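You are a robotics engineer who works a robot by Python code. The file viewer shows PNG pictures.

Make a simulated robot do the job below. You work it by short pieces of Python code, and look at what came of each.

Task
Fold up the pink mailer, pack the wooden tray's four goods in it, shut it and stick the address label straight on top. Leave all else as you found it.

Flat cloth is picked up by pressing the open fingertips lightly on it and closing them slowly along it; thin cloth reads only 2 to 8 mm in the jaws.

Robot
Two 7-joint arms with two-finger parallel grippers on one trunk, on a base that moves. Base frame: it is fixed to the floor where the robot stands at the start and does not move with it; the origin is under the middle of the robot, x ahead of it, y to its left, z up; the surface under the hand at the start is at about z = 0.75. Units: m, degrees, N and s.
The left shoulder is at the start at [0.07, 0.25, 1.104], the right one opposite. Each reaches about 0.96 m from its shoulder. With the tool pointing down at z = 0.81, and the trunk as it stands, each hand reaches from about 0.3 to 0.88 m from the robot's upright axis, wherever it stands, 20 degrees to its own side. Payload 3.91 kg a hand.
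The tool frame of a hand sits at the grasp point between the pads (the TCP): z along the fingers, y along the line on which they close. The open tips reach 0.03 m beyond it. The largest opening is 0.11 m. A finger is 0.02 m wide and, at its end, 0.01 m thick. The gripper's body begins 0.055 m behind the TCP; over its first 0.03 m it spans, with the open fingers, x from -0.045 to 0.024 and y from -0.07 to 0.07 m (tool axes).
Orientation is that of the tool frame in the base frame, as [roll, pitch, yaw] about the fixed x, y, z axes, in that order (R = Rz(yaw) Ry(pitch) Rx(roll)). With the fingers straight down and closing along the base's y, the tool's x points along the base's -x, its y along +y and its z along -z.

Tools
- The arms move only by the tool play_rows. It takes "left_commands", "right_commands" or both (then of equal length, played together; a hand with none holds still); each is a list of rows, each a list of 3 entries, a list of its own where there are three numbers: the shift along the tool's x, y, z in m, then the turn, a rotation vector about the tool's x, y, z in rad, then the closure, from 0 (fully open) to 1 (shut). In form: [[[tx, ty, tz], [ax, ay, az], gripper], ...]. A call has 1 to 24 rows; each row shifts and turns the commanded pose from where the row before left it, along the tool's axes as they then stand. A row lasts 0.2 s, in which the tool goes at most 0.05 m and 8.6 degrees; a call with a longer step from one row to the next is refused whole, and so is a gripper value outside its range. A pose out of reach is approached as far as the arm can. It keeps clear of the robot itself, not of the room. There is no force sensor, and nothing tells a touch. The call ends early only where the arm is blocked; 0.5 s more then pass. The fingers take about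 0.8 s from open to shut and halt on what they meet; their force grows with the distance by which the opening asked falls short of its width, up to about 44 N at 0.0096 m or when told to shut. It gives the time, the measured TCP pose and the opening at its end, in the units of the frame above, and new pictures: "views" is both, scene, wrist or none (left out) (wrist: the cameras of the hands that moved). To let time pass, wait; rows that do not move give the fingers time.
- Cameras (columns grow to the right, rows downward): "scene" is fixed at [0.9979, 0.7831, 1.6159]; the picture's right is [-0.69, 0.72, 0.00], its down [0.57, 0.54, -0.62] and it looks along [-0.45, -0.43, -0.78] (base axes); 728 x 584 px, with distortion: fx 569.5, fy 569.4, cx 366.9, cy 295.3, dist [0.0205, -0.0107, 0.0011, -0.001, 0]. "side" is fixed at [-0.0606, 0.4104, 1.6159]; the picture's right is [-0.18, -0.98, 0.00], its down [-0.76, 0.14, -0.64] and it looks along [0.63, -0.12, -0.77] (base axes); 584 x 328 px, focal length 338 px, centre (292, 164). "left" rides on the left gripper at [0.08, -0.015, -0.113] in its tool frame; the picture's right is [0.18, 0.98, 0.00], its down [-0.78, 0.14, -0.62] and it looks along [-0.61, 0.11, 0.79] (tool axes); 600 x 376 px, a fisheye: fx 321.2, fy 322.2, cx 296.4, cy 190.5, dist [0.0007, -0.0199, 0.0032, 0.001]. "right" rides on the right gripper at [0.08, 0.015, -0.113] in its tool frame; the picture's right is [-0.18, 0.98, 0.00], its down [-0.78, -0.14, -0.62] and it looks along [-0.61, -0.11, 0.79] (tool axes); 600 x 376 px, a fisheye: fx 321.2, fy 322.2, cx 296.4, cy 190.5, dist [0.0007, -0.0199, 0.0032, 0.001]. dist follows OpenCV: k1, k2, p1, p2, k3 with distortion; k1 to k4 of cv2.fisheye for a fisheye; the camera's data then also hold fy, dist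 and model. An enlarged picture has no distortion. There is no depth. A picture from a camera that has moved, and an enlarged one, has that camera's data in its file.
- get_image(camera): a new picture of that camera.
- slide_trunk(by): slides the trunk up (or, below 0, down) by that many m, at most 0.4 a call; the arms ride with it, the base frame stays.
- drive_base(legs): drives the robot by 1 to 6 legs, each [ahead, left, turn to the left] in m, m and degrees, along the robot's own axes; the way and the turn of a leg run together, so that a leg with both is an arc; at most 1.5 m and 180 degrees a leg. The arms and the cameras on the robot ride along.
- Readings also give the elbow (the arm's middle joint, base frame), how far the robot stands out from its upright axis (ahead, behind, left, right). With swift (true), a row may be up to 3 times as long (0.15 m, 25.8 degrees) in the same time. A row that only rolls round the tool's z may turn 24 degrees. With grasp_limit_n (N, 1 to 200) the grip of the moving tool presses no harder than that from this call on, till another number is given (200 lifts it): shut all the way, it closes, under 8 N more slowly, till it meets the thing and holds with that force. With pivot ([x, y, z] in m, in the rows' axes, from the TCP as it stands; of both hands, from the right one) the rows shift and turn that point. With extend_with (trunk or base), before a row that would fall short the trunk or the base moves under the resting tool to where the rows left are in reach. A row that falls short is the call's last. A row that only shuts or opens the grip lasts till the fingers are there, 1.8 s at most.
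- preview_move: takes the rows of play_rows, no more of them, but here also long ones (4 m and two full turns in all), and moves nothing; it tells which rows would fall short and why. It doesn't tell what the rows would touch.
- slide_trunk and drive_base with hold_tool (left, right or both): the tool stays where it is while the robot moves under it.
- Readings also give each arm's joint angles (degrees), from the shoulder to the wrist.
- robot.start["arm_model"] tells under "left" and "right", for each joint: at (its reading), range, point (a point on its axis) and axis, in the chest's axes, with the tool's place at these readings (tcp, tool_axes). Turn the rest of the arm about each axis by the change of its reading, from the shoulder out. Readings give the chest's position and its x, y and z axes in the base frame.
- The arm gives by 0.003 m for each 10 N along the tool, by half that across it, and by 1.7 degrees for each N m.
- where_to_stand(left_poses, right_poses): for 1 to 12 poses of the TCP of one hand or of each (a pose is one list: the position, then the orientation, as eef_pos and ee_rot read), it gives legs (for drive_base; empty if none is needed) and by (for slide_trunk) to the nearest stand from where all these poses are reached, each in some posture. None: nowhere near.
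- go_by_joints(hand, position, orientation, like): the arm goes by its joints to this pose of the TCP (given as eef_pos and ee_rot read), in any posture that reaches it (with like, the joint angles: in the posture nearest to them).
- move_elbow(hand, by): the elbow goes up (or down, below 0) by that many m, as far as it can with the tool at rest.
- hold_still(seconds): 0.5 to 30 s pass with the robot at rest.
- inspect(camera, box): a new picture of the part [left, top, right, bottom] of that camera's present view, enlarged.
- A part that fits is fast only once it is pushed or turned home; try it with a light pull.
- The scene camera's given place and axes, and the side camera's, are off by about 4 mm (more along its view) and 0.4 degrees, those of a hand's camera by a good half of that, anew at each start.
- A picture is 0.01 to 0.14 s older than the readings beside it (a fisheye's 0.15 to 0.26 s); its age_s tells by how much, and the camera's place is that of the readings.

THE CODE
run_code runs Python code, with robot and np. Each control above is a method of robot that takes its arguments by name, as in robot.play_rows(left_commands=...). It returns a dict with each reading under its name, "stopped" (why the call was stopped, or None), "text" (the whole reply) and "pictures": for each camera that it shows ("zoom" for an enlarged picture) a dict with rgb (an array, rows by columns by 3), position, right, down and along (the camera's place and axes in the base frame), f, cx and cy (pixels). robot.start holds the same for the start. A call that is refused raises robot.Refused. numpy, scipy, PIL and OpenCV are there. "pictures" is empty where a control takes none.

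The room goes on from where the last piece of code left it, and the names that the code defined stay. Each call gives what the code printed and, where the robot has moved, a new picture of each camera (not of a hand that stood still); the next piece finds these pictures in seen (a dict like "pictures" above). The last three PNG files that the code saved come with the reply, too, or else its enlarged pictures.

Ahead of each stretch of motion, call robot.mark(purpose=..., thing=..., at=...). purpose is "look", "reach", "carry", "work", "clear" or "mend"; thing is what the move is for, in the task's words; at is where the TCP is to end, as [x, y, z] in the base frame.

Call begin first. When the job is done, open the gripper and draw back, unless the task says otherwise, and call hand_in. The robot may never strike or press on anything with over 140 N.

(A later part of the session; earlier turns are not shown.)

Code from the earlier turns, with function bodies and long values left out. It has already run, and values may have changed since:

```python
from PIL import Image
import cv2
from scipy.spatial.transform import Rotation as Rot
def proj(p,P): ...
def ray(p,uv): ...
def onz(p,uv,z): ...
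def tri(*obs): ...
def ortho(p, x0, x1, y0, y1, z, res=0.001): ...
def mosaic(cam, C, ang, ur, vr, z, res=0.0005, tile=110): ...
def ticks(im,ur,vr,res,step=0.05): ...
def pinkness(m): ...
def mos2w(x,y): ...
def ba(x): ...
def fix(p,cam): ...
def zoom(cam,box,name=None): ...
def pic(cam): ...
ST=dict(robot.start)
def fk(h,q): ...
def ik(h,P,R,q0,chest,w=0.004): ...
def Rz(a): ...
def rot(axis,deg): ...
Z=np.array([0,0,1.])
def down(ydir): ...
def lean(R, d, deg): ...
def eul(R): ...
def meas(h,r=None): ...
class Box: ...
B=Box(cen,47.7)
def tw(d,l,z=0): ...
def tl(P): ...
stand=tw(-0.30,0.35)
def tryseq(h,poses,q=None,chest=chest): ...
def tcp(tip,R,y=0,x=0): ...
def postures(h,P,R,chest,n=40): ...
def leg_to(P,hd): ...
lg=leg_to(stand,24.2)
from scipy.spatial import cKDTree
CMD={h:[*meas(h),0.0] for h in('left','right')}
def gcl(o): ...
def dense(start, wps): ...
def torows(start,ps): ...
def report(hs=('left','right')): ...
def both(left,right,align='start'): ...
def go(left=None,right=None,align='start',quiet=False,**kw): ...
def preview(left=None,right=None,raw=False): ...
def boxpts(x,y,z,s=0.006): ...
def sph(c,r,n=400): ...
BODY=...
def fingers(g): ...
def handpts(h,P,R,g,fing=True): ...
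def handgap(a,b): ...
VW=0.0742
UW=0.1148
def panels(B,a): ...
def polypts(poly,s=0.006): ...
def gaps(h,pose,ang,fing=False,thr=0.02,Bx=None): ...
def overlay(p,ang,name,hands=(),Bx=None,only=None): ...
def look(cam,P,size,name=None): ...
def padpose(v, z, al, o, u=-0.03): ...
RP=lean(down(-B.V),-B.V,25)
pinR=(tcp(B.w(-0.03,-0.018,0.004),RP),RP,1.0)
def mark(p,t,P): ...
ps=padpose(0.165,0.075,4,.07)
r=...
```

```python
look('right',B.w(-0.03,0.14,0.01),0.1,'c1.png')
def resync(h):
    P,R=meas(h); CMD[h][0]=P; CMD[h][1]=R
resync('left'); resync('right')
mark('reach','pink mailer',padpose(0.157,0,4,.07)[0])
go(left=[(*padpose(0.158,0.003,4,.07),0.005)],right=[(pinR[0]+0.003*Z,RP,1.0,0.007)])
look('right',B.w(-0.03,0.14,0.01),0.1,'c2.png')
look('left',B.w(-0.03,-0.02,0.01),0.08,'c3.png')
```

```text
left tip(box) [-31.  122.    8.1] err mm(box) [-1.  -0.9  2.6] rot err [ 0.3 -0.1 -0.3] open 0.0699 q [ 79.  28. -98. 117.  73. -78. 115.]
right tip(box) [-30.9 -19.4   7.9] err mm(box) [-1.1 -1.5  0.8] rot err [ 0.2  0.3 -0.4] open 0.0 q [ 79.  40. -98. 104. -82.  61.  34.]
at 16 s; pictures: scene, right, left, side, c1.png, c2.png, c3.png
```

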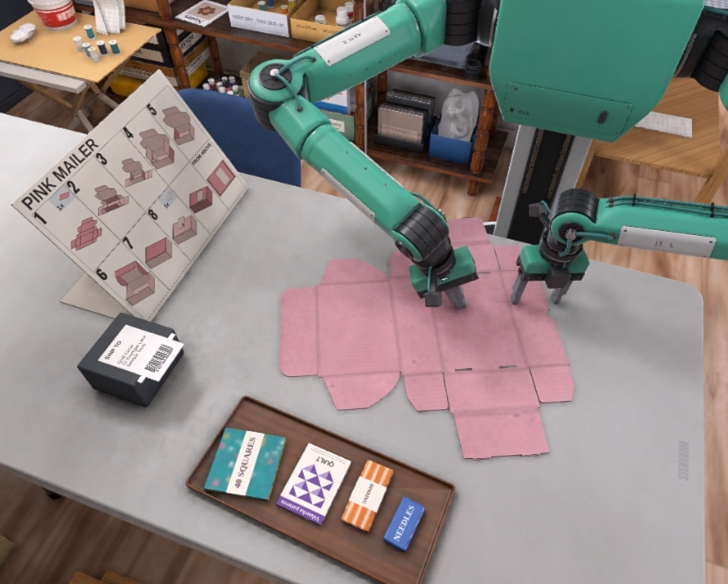

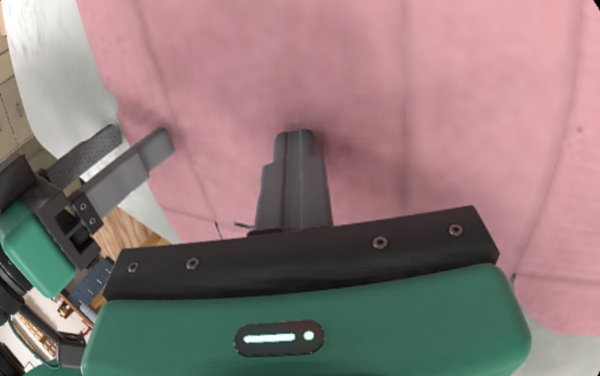

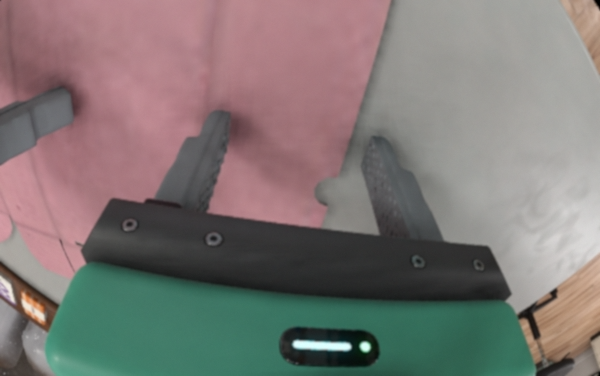

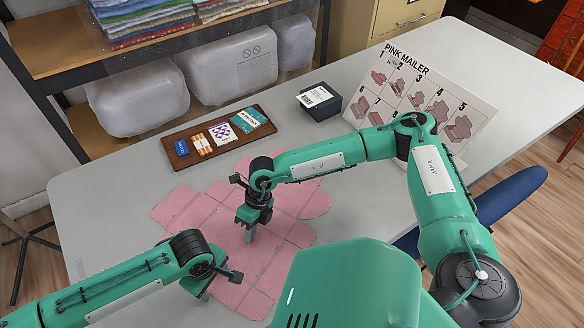

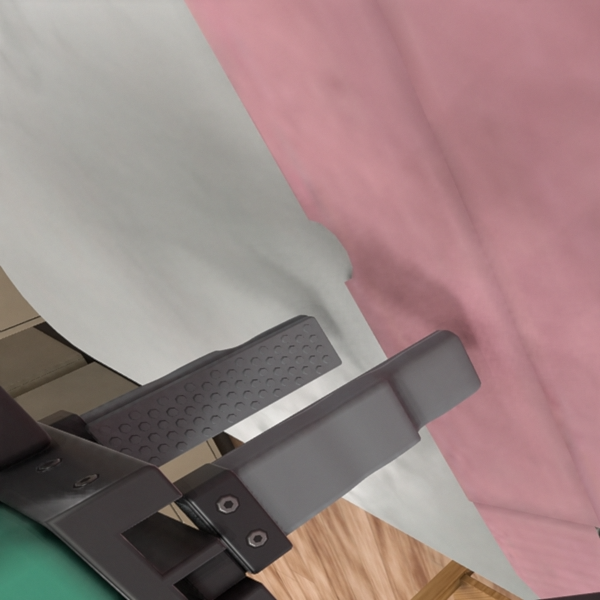

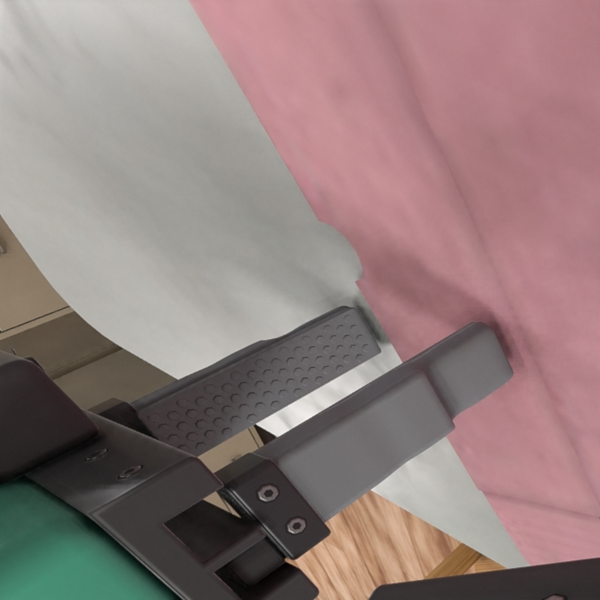

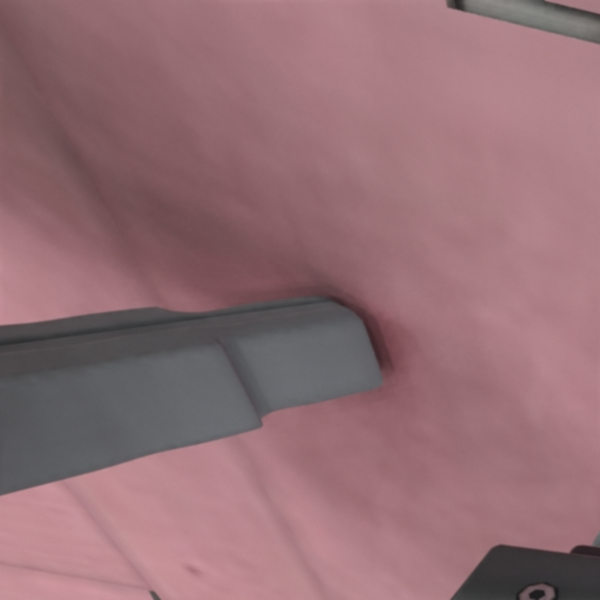

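```python
for i in range(3):
    go(left=[(CMD['left'][0]-0.002*Z,None,None)],right=[(CMD['right'][0]-0.002*Z,None,None)])
look('right',B.w(-0.03,0.15,0.0),0.07,'c2.png')
look('left',B.w(-0.03,0.15,0.0),0.06,'c3.png')
```

```text
left tip(box) [-31.6 122.7   4.2] err mm(box) [-1.7 -0.2  0.7] rot err [ 0.3 -0.2 -0.5] open 0.0699 q [ 78.  28. -98. 116.  72. -78. 115.]
right tip(box) [-30.8 -19.5   7.3] err mm(box) [-1.  -1.5  2.3] rot err [-0.1  0.3 -0.4] open 0.0 q [ 79.  40. -98. 104. -82.  61.  34.]
left tip(box) [-31.6 122.9   3.8] err mm(box) [-1.6 -0.1  2.3] rot err [ 0.1 -0.  -0.3] open 0.0695 q [ 78.  28. -98. 116.  73. -78. 114.]
right tip(box) [-30.1 -18.8   7.5] err mm(box) [-0.3 -0.7  4.5] rot err [-0.1  0.3 -0.3] open 0.0 q [ 79.  40. -98. 104. -82.  61.  34.]
left tip(box) [-31.7 122.9   3.8] err mm(box) [-1.6 -0.1  4.3] rot err [ 0.1  0.1 -0.3] open 0.0695 q [ 78.  28. -98. 116.  73. -78. 114.]
right tip(box) [-30.1 -18.8   7.4] err mm(box) [-0.3 -0.7  6.4] rot err [-0.1  0.3 -0.3] open 0.0 q [ 79.  40. -98. 104. -82.  61.  34.]
at 18 s; pictures: scene, side, c2.png, c3.png
```

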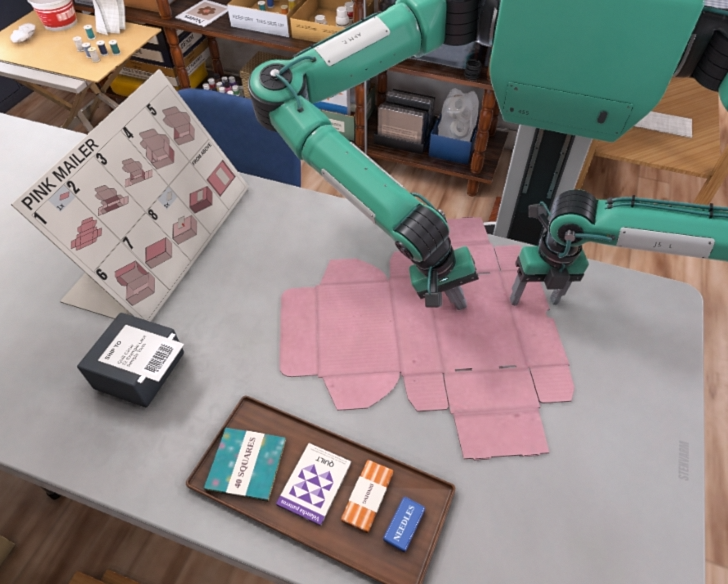

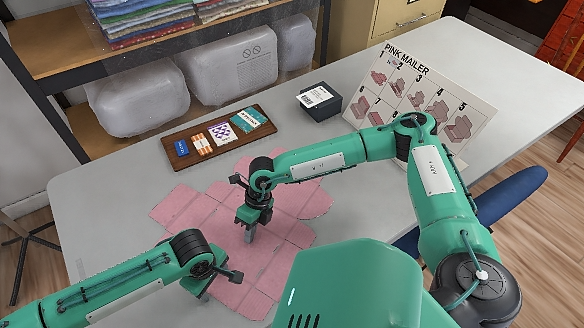

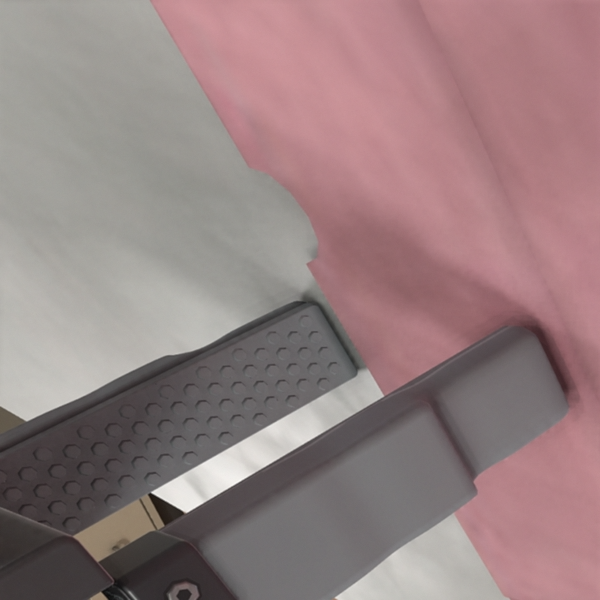

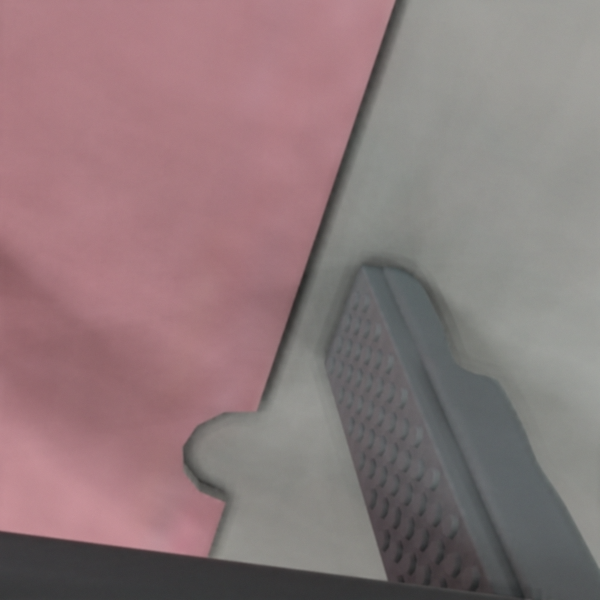

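```python
B=Box(B.c,B.ang,0.749)
def arcL(th,rr,al,o): return padpose(VW+rr*np.cos(np.radians(th)),rr*np.sin(np.radians(th)),al,o)
mark('work','pink mailer front wall',arcL(115,.062,30,.02)[0])
w=[(*padpose(0.153,-0.0012,4,.07),0.01),(*padpose(0.1475,-0.0012,4,.07),0.003),(*padpose(0.1472,-0.0010,4,.07),0.003),
   (*arcL(3,.0728,4,.07),0.003),(*arcL(8,.0726,7,.07),0.004),(*arcL(14,.0724,12,.07),0.005)]
go(left=w)
look('right',B.w(-0.03,0.14,0.01),0.09,'c2.png')
look('left',B.w(-0.03,0.145,0.015),0.06,'c3.png')
```

```text
left tip(box) [-30.6 109.4  29.3] err mm(box) [-0.7 -0.8  4.5] rot err [-0.  -0.2 -0.3] open 0.07 q [ 78.  31. -95. 120.  70. -74. 115.]
at 20 s; pictures: scene, left, side, c2.png, c3.png
```

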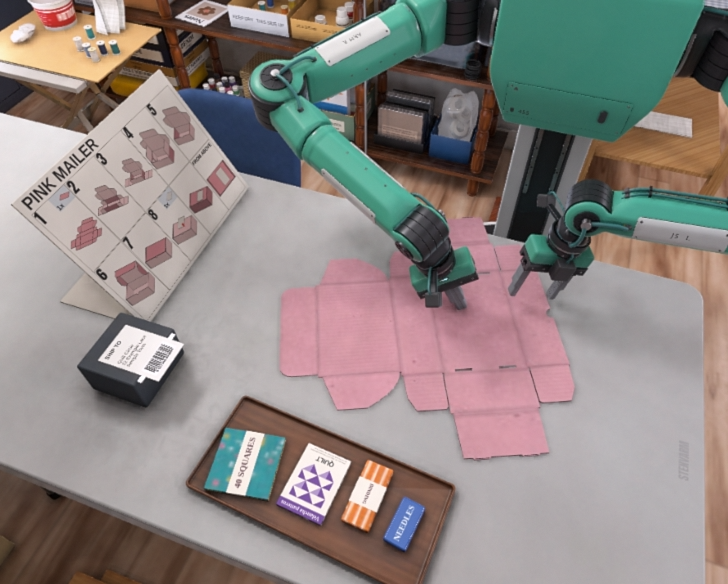

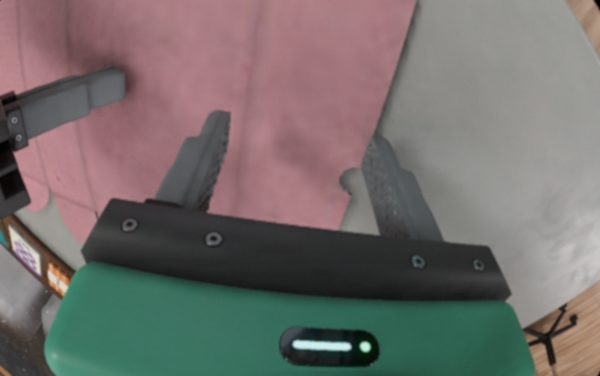

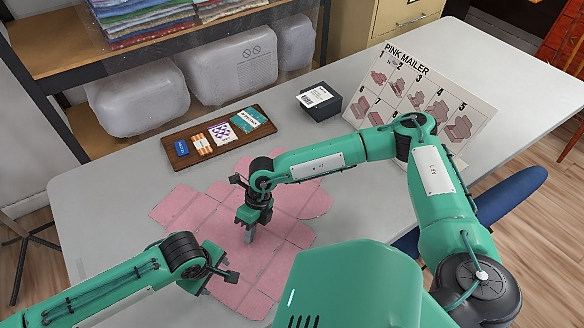

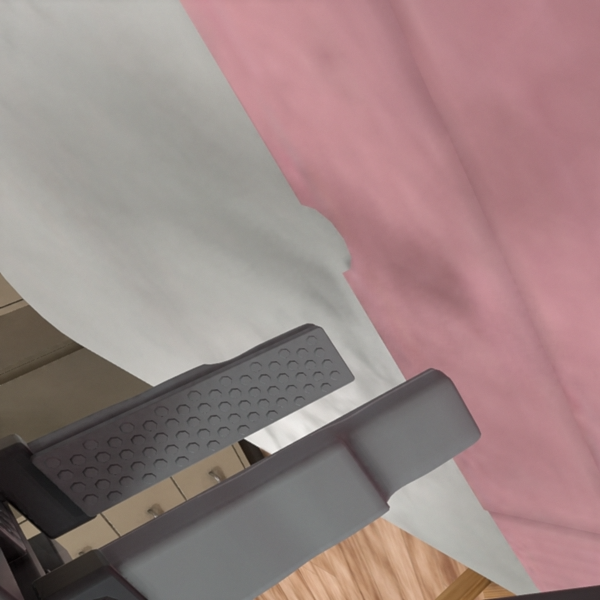

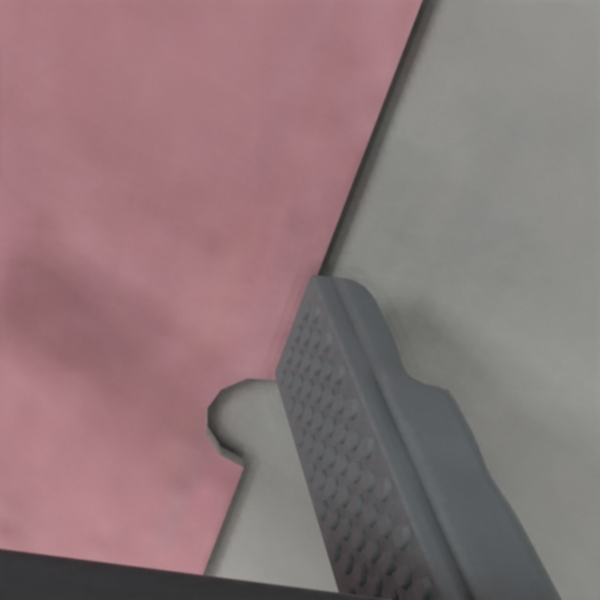

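```python
r=robot.get_image(camera='left'); print(r.keys()); print(r['text'])
p=r['pictures']['left']; print(p['position'])
P,R=meas('left'); print(P+R@np.array([0.08,-0.015,-0.113]))
p=robot.get_image(camera='right')['pictures']['right']; print(p['position'])
P,R=meas('right'); print(P+R@np.array([0.08,0.015,-0.113]))
r=robot.preview_move(left_commands=[[[0,0,0],[0,0,0],0.36]]); print(r)
r=robot.preview_move(left_commands=[[[0,0,1.5],[0,0,0],0.36]]); print(r['text'])
report()
```

```text
dict_keys(['stopped', 'text', 'taken', 'pictures'])
taken
[0.2292 0.4905 0.9207]
[0.2302 0.4884 0.9211]
[0.4987 0.462  0.8802]
[0.498  0.4613 0.8791]
{'stopped': None, 'text': 'every row is in reach', 'every row is in reach': '', 'pictures': {}}
left hand would fall short: row 1 (row 1: the arm would meet the robot's body; short by 1.012 m and 0.0 degrees; no clear posture reaches the last pose from here; with extend_with the robot looks for a place from which the rows are in reach)
left tip(box) [-30.6 109.4  29.3] err mm(box) [-0.7 -0.8  4.5] rot err [-0.  -0.2 -0.3] open 0.07 q [ 78.  31. -95. 120.  70. -74. 115.]
right tip(box) [-30.1 -18.7   6.2] err mm(box) [-0.2 -0.6  6.2] rot err [-0.1  0.3 -0.4] open 0.0 q [ 79.  40. -98. 104. -82.  61.  34.]
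at 20 s; pictures: scene, side
```

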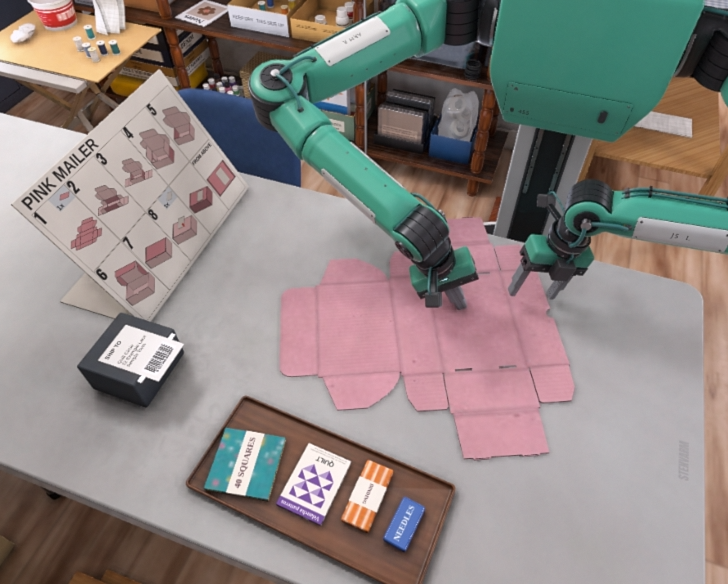

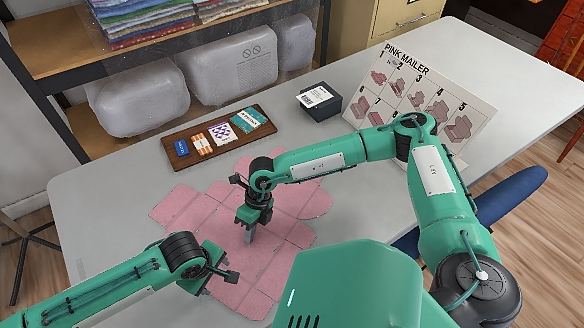

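```python
for h in('left','right'):
    P,R=meas(h,robot.start); p=robot.start['pictures'][h]; print(h,'start',R.T@(p['position']-P),R.T@p['along'],R.T@p['right'])
    P,R=meas(h); p=pic(h); print(h,'now',R.T@(p['position']-P),R.T@p['along'],R.T@p['right'])
overlay(look('scene',B.w(-0.03,0.115,0.04),0.12),{},'c1.png',('left','right'))
overlay(look('right',B.w(-0.03,0.115,0.03),0.14),{},'c2.png',('left','right'))
overlay(look('left',B.w(-0.03,0.11,0.02),0.16),{},'c3.png',('left','right'))
```

```text
left start [ 0.08   -0.014  -0.1141] [-0.6041  0.1107  0.7891] [ 0.1758  0.9844 -0.0035]
left now [ 0.0791 -0.0128 -0.113 ] [-0.6068  0.1101  0.7872] [ 0.1778  0.9841 -0.0005]
right start [ 0.0793  0.0138 -0.1137] [-0.6054 -0.1097  0.7883] [-0.1781  0.984   0.0003]
right now [ 0.081   0.0146 -0.114 ] [-0.6056 -0.1116  0.7879] [-0.1781  0.984   0.0025]
at 20 s; pictures: c1.png, c2.png, c3.png
```

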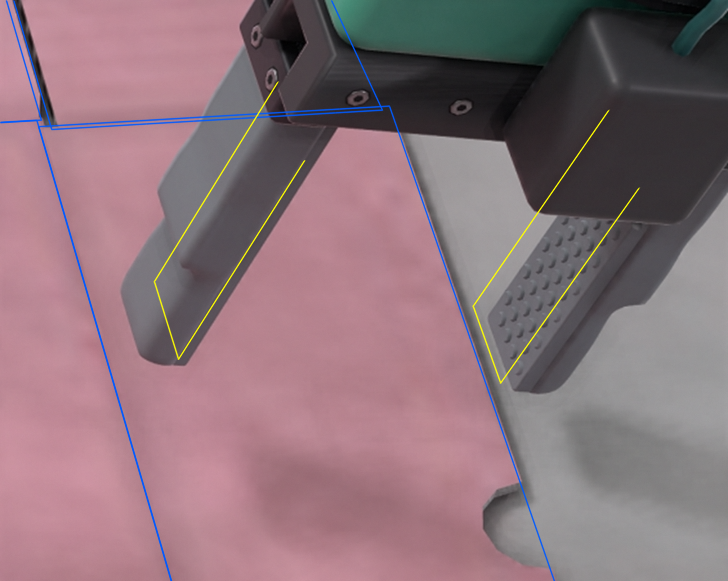

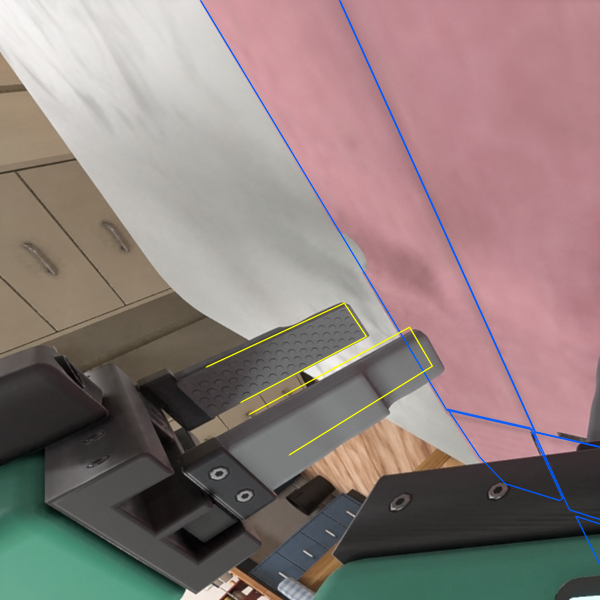

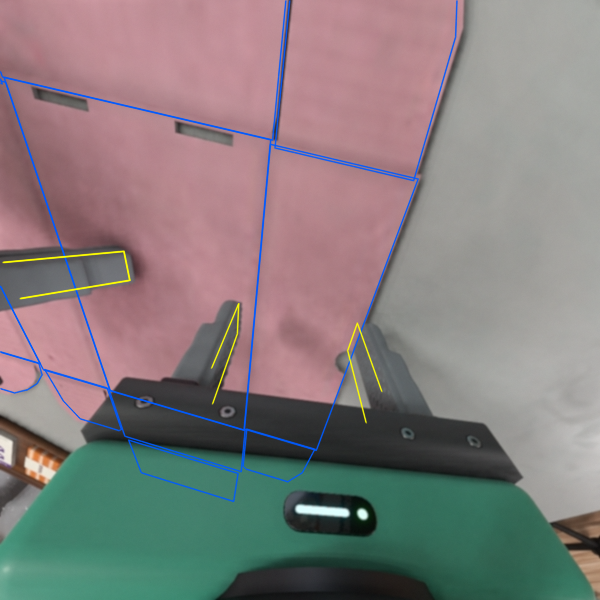

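```python
def camoff(h):
    s=1 if h=='left' else -1
    rt=np.array([s*0.1778,0.9841,0]); rt/=np.linalg.norm(rt); al=np.array([-0.6055,s*0.1094,0.7882]); al-=rt*(al@rt); al/=np.linalg.norm(al)
    return np.array([0.0802,-s*0.0145,-0.1133]),np.stack([rt,np.cross(al,rt),al],1)
TRUE={}
def true(h):
    p=robot.get_image(camera=h)['pictures'][h]; off,Ro=camoff(h)
    R=Rot.from_matrix(np.stack([p['right'],p['down'],p['along']],1)@Ro.T).as_matrix(); TRUE[h]=(p['position']-R@off,R); return TRUE[h]
_meas=meas
def meas(h,r=None): return _meas(h,r) if r is not None else true(h)
def report(hs=('left','right')):
    for h in hs:
        P,R=true(h); Pm,_=_meas(h)
        print(h,'tip(box)',(B.l(P+0.03*R[:,2])*1000).round(1),'err',((B.l(P)-B.l(CMD[h][0]))*1000).round(1),'read-cam',((B.l(Pm)-B.l(P))*1000).round(1),'rot err',np.degrees(Rot.from_matrix(CMD[h][1].T@R).as_rotvec()).round(1),'open',ST[h+'_opening'],'q',np.round(ST[h+'_joint angles']))
def go(left=None,right=None,align='start',quiet=False,**kw):
    for h,w in(('left',left),('right',right)):
        if w and w!='hold':
            P,R=true(h)
            if np.linalg.norm(P-CMD[h][0])>0.008: CMD[h][0]=P; CMD[h][1]=R
    if left=='hold': left=[tuple(CMD['left'])]
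    if right=='hold': right=[tuple(CMD['right'])]
    D,n=both(left,right,align); k=int(np.ceil(n/24)); sz=int(np.ceil(n/k))
    for i in range(0,n,sz):
        a={}
        for h in D:
            P,R=true(h); a[h+'_commands']=torows((P,R,0),D[h][i:i+sz])
            r0=a[h+'_commands'][0]; t=np.array(r0[0]); w=np.array(r0[1])
            if np.linalg.norm(t)>0.0495 or np.linalg.norm(w)>np.radians(8.55):   # spread the first step's excess over the next rows
                ps=D[h][i:i+sz]; dP=P-CMD[h][0]; dR=Rot.from_matrix(R@CMD[h][1].T).as_rotvec(); m=len(ps)
                ps=[(p+dP*(1-(j+1)/m),Rot.from_rotvec(dR*(1-(j+1)/m)).as_matrix()@r_,g) for j,(p,r_,g) in enumerate(ps)]
                a[h+'_commands']=torows((P,R,0),ps)
        r=robot.play_rows(**a,**kw); ST.update(r)
        for h in D: CMD[h]=list(D[h][min(i+sz,n)-1])
        if r['stopped']:
            print('STOPPED',r['stopped']); print(r['text']); report(D); raise RuntimeError('stopped')
    if not quiet: report(D)
    return r
report()
P,R=true('right'); CMD['right']=[P-0.004*Z,R,1.0]
CMD['left'][0],CMD['left'][1]=true('left')
mark('mend','pink mailer front wall',arcL(14,.0724,12,.07)[0])
w=[(*padpose(0.156,0.008,4,.07),0.02),(*padpose(0.155,-0.0015,4,.07),0.005),(*padpose(0.1475,-0.0015,4,.07),0.003),(*padpose(0.1470,-0.0012,4,.07),0.003),
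   (*arcL(3,.0726,4,.07),0.003),(*arcL(8,.0724,7,.07),0.004),(*arcL(14,.0722,12,.07),0.005)]
go(left=w,right='hold')
look('right',B.w(-0.03,0.14,0.01),0.09,'c2.png')
look('left',B.w(-0.03,0.145,0.015),0.06,'c3.png')
```

```text
left tip(box) [-29.3 111.2  28.8] err [0.6 0.9 4. ] read-cam [-1.3 -1.7  0.5] rot err [-0.  -0.3 -0.3] open 0.07 q [ 78.  31. -95. 120.  70. -74. 115.]
right tip(box) [-29.3 -18.8   7. ] err [ 0.5 -0.8  7. ] read-cam [-0.8  0.2 -0.8] rot err [ 0.   0.3 -0.3] open 0.0 q [ 79.  40. -98. 104. -82.  61.  34.]
left tip(box) [-30.4 112.3  22.1] err [-0.2  2.  -2.6] read-cam [-0.6  0.5  1.4] rot err [-0.4  0.4 -0.3] open 0.0708 q [ 78.  31. -96. 119.  70. -74. 114.]
right tip(box) [-29.1 -18.3   6.3] err [0.2 0.5 3.3] read-cam [-0.3  0.1 -0.6] rot err [-0.   0.1 -0. ] open 0.0 q [ 79.  40. -98. 104. -82.  61.  34.]
at 24 s; pictures: scene, left, side, c2.png, c3.png
```

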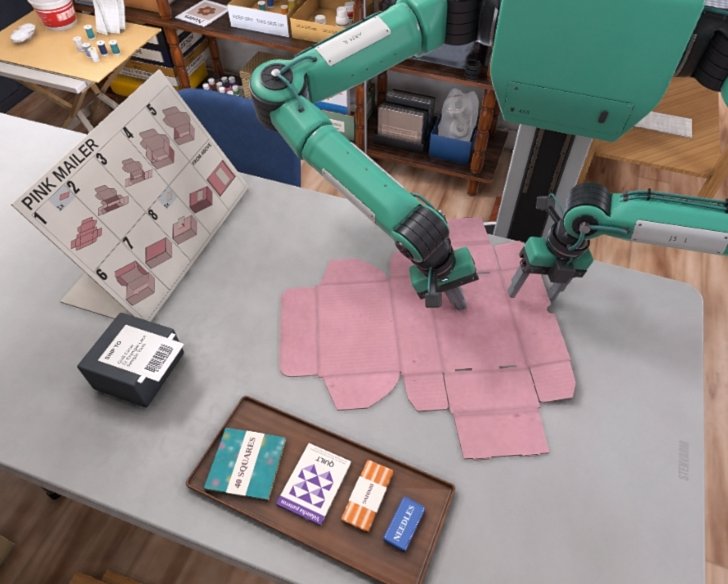

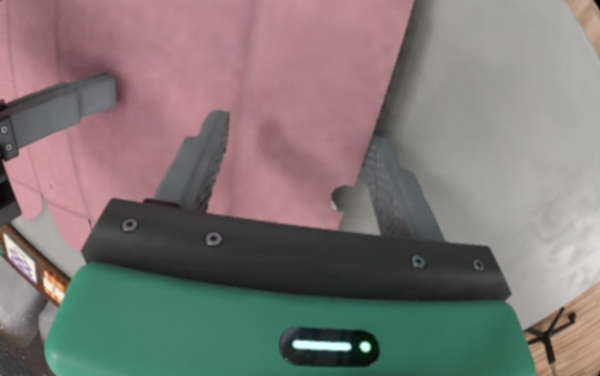

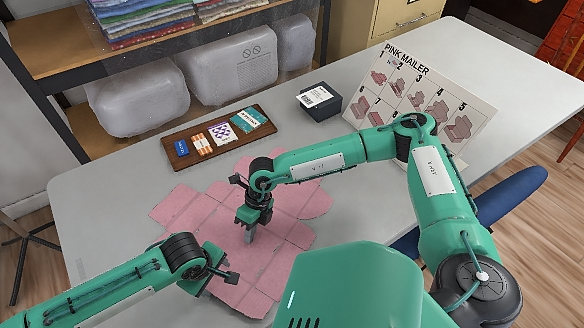

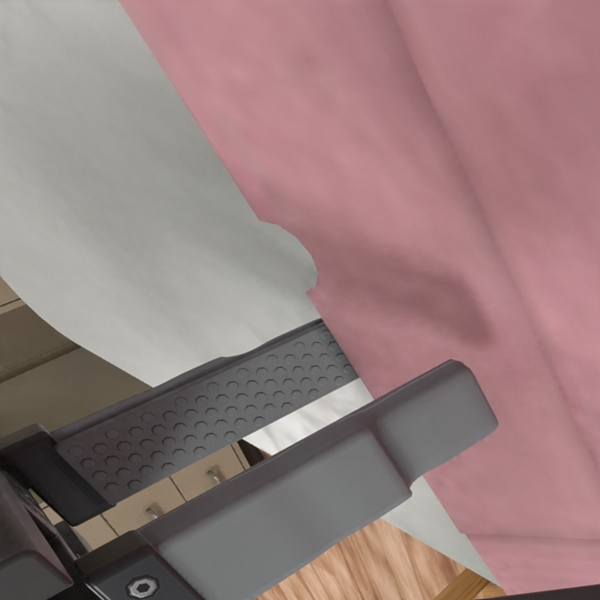

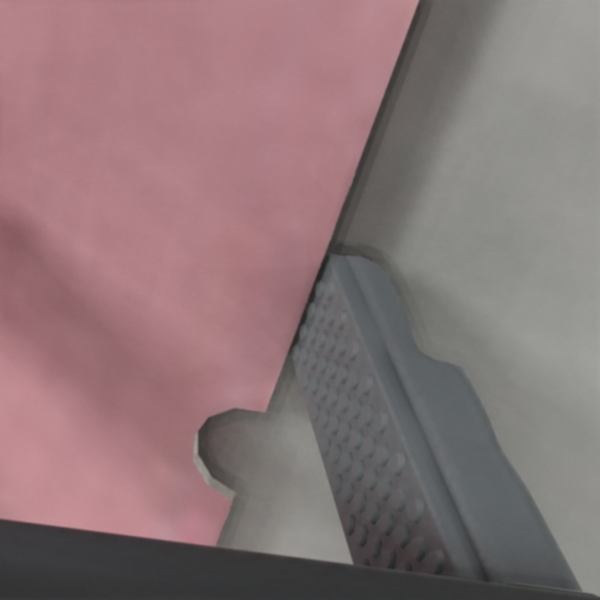

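```python
mark('work','pink mailer front wall',arcL(118,.062,30,.02)[0])
w=[(*arcL(22,.0725,20,.07),0.012),(*arcL(30,.072,28,.07),0.012),(*arcL(38,.070,35,.07),0.012),(*arcL(48,.066,35,.065),0.015),(*arcL(62,.063,35,.045),0.02),
   (*arcL(76,.062,33,.03),0.02),(*arcL(90,.062,31,.02),0.02),(*arcL(104,.062,30,.02),0.02),(*arcL(118,.062,30,.02),0.01),(*arcL(118,.062,30,.02),0.01,8,2),
   (*arcL(100,.062,30,.02),0.02),(*arcL(85,.062,30,.02),0.02),(*arcL(72,.062,30,.02),0.02)]
print(min(handgap(x,CMD['right']) for x in dense(CMD['left'],w)))
go(left=w,right='hold')
overlay(look('scene',B.w(0.03,0.08,0.03),0.25),{'F':90},'c1.png',('left',),only=['base','F','eFp','eFm'])
```

```text
0.022994156109570986
left tip(box) [-29.9  83.5  66. ] err [ 0.  -1.   1.9] read-cam [-0.2 -1.7  0. ] rot err [ 0.5 -0.2  0.1] open 0.0195 q [ 75.  37. -91. 125.  62. -61. 116.]
right tip(box) [-29.3 -19.4   4.8] err [ 0.  -0.6  1.8] read-cam [-0.6 -0.4 -0.1] rot err [ 0.1  0.  -0.1] open 0.0 q [ 79.  40. -98. 104. -81.  62.  34.]
at 28 s; pictures: scene, left, side, c1.png
```

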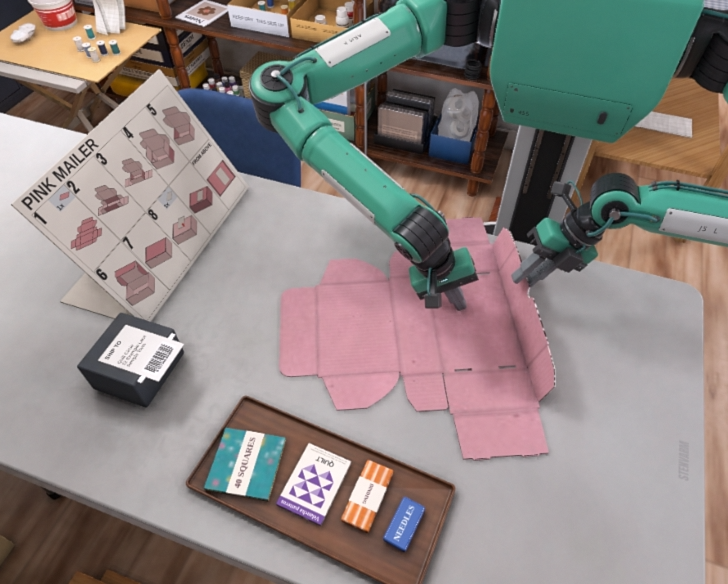

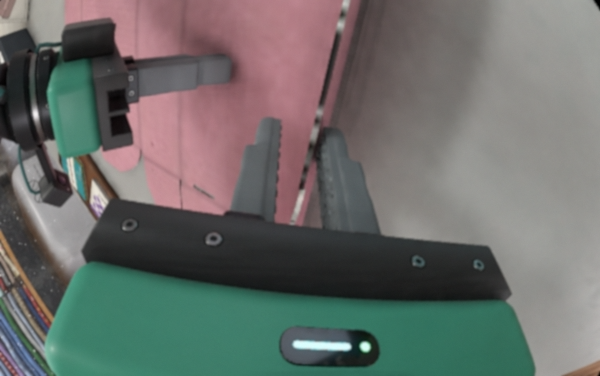

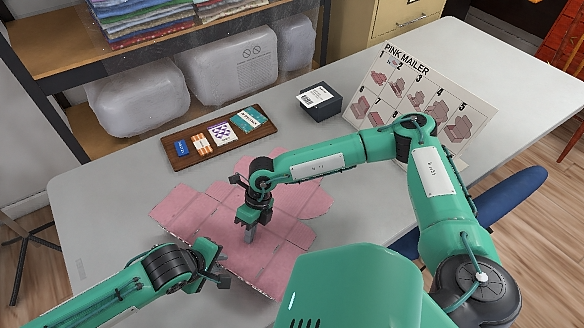

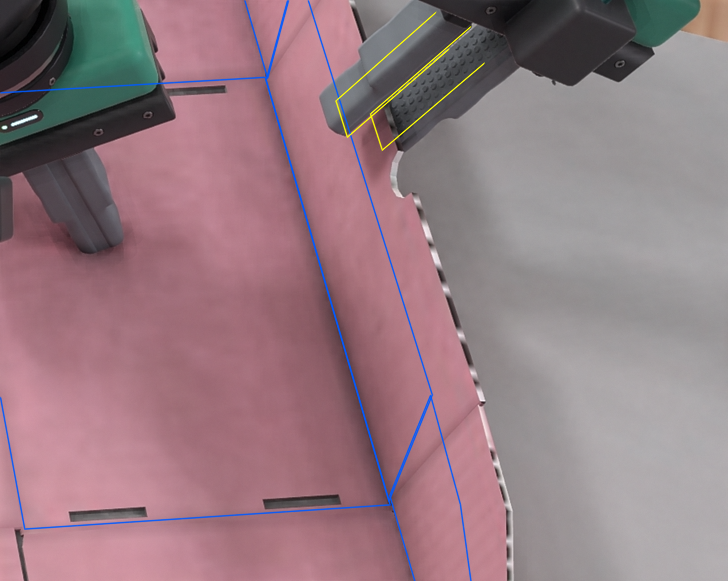

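```python
look('left',B.w(-0.03,0.093,0.065),0.05,'c2.png')
look('right',B.w(-0.0,0.093,0.05),0.12,'c3.png')
overlay(look('scene',B.w(0.03,0.08,0.03),0.25),{'F':73},'c1.png',(),only=['base','F','eFp','eFm'])
print(ST['chest position'],ST['chest axes'])
```

```text
[-0.112, 0.3273, 1.1011] [[0.9165, 0.4, -0.0016], [-0.4, 0.9165, 0.0002], [0.0016, 0.0005, 1.0]]
at 28 s; pictures: c2.png, c3.png, c1.png
```

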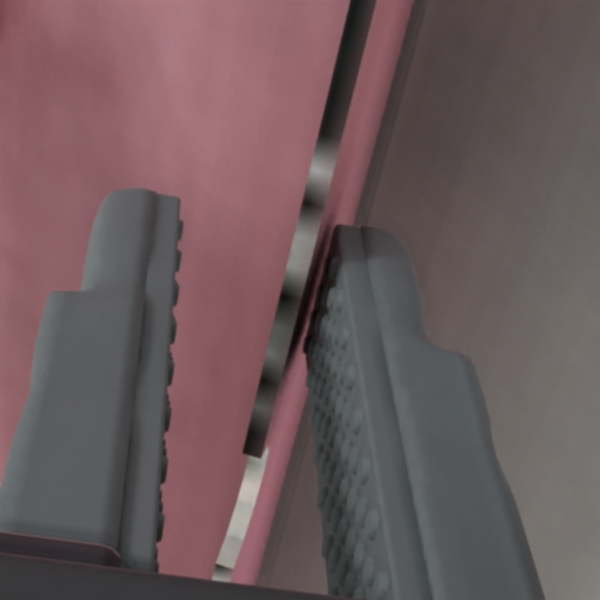

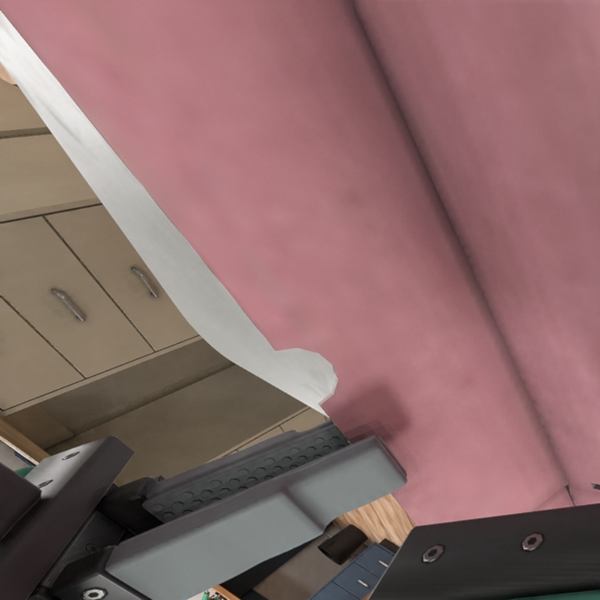

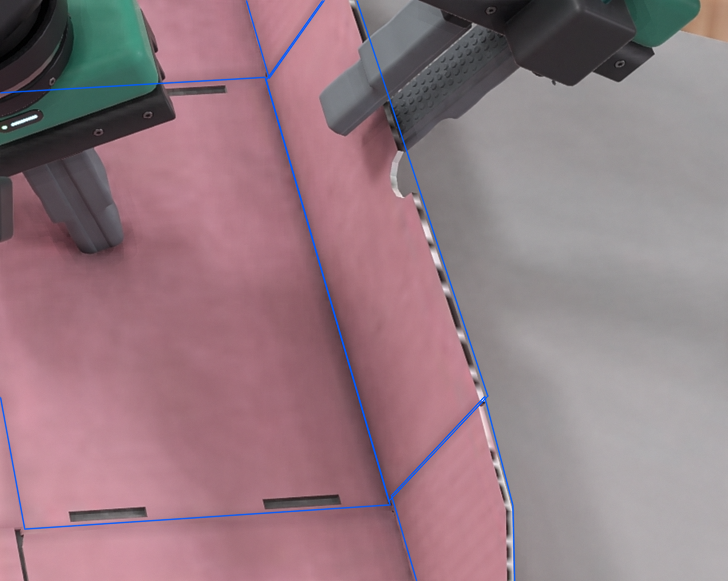

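```python
P,R=true('right'); CMD['right']=[P-0.002*Z,R,1.0]
go(left=[(*arcL(58,.062,38,.03),0.02),(*arcL(44,.062,46,.035),0.02)])
look('left',B.w(-0.03,0.11,0.055),0.07,'c2.png')
overlay(look('scene',B.w(0.03,0.08,0.03),0.25),{'F':60},'c1.png',(),only=['base','F','eFp','eFm'])
```

```text
left tip(box) [-30.5 103.   54.8] err [-0.5 -3.5 -1. ] read-cam [-0.9  1.4  0.1] rot err [ 0.4 -0.1  0.1] open 0.0347 q [ 66.  48. -90. 130.  48. -43. 115.]
at 29 s; pictures: scene, left, side, c2.png, c1.png
```

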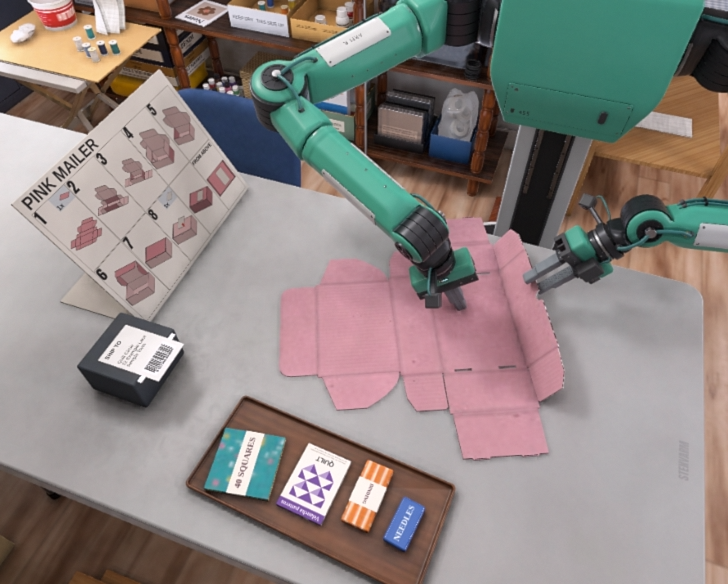

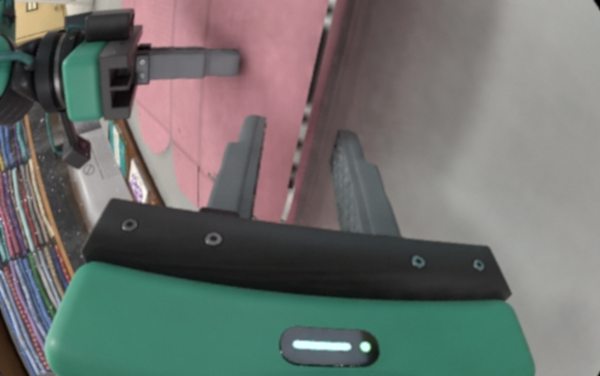

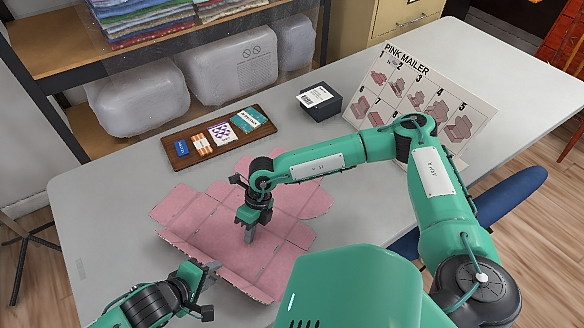

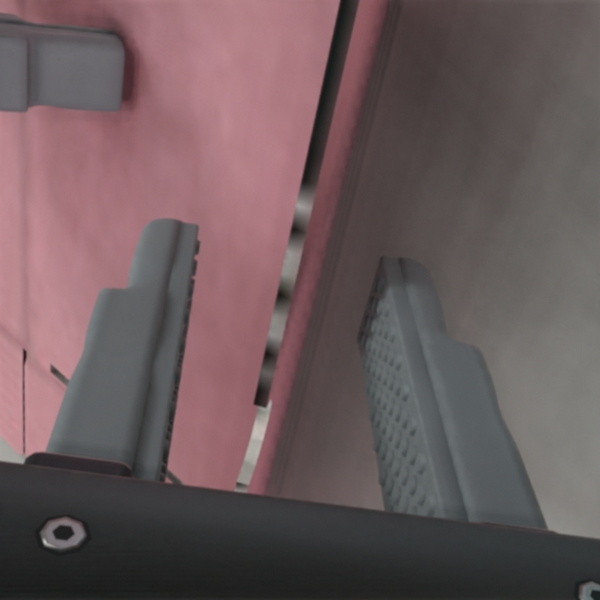

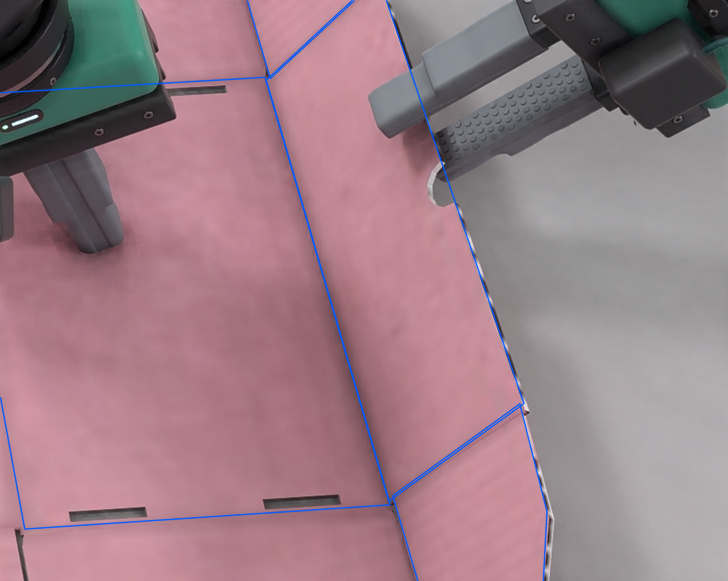

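```python
def true(h):
    p=robot.get_image(camera=h)['pictures'][h]; off,Ro=camoff(h)
    R=Rot.from_matrix(np.stack([p['right'],p['down'],p['along']],1)@Ro.T); Pm,Rm=_meas(h)
    P=(p['position']-R.as_matrix()@off+Pm)/2; R=Rot.concatenate([R,Rot.from_matrix(Rm)]).mean().as_matrix(); TRUE[h]=(P,R); return TRUE[h]
P,R=true('right'); CMD['right']=[P-0.003*Z,R,1.0]
mark('work','pink mailer front wall',arcL(146,.060,44,.025)[0])
w=[(*arcL(t,.061,44,.028),0.02) for t in (60,75,90,105,120,134)]+[(*arcL(146,.061,44,.028),0.008),(*arcL(146,.061,44,.028),0.01,8,2)]+[(*arcL(t,.061,44,.032),0.025) for t in (125,105,85,66)]
print(min(handgap(x,CMD['right']) for x in dense(CMD['left'],w)))
go(left=w,right='hold')
look('left',B.w(-0.03,0.09,0.06),0.07,'c2.png')
overlay(look('scene',B.w(0.03,0.08,0.03),0.25),{'F':80},'c1.png',(),only=['base','F','eFp','eFm'])
```

```text
0.01814350372113062
left tip(box) [-31.5  88.3  65.8] err [-1.5  0.9 -1.1] read-cam [-0.4 -0.1 -0.2] rot err [ 0.1  0.1 -0.1] open 0.0317 q [ 68.  44. -89. 128.  51. -47. 116.]
right tip(box) [-29.5 -19.5   4.6] err [ 0.  -0.1  2.8] read-cam [-0.3 -0.2 -0.1] rot err [ 0.1 -0.  -0.1] open 0.0 q [ 79.  40. -98. 104. -81.  62.  33.]
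at 32 s; pictures: scene, left, side, c2.png, c1.png
```

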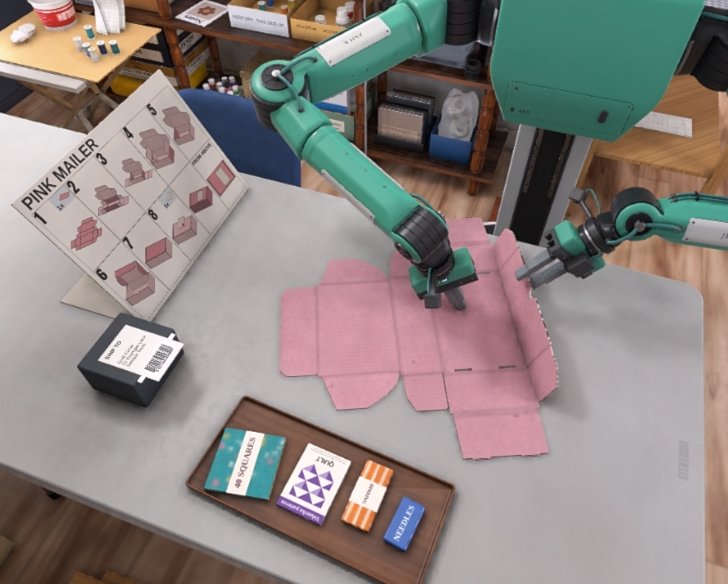

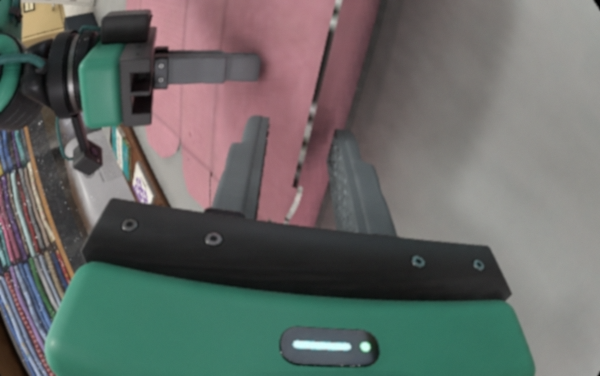

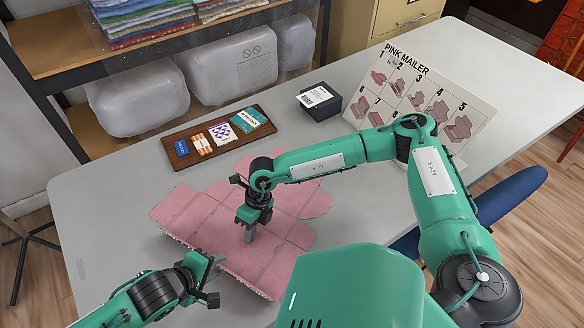

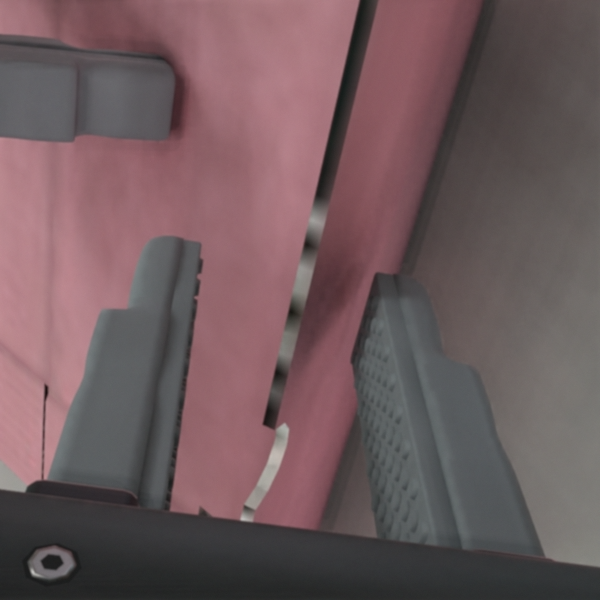

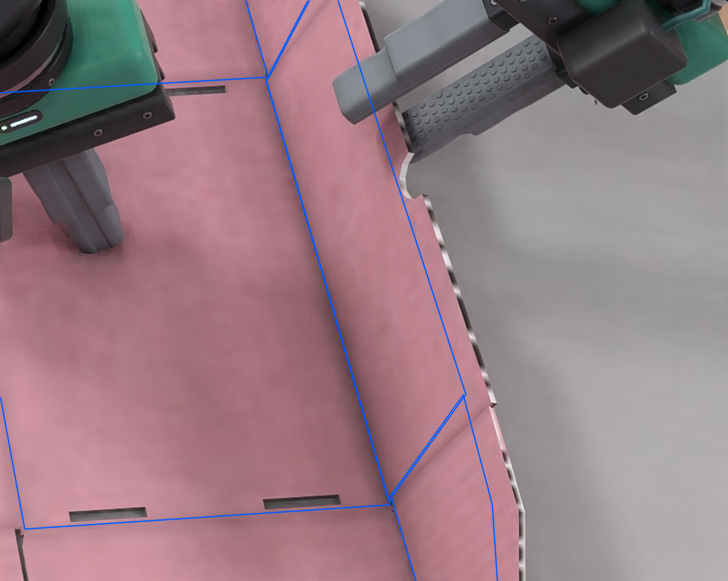

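```python
P,R=true('right'); CMD['right']=[P-0.003*Z,R,1.0]
mark('work','pink mailer front wall',arcL(166,.056,47,.025)[0])
w=[(*arcL(t,.060,45,.028),0.025) for t in (85,105,125,142)]+[(*arcL(155,.057,47,.024),0.02),(*arcL(166,.056,47,.024),0.008),(*arcL(166,.056,47,.024),0.01,8,12)]+[(*arcL(t,.060,45,.032),0.025) for t in (145,125,105,85,68)]
print(min(handgap(x,CMD['right']) for x in dense(CMD['left'],w)),len(dense(CMD['left'],w)))
go(left=w,right='hold')
look('left',B.w(-0.03,0.09,0.06),0.07,'c2.png')
overlay(look('scene',B.w(0.03,0.08,0.03),0.25),{'F':80},'c1.png',(),only=['base','F','eFp','eFm'])
```

```text
0.014802451384910601 24
left tip(box) [-27.8  83.1  69.5] err [ 2.3 -2.4  2.6] read-cam [-0.5 -0.3  0.3] rot err [-0.3  0.2  0.2] open 0.032 q [ 68.  44. -89. 128.  52. -46. 115.]
right tip(box) [-29.6 -19.8   5.1] err [-0.  -0.3  3.4] read-cam [-0.3  0.  -0.6] rot err [ 0.2 -0.   0.1] open 0.0 q [ 79.  40. -98. 103. -81.  62.  33.]
at 38 s; pictures: scene, left, side, c2.png, c1.png
```

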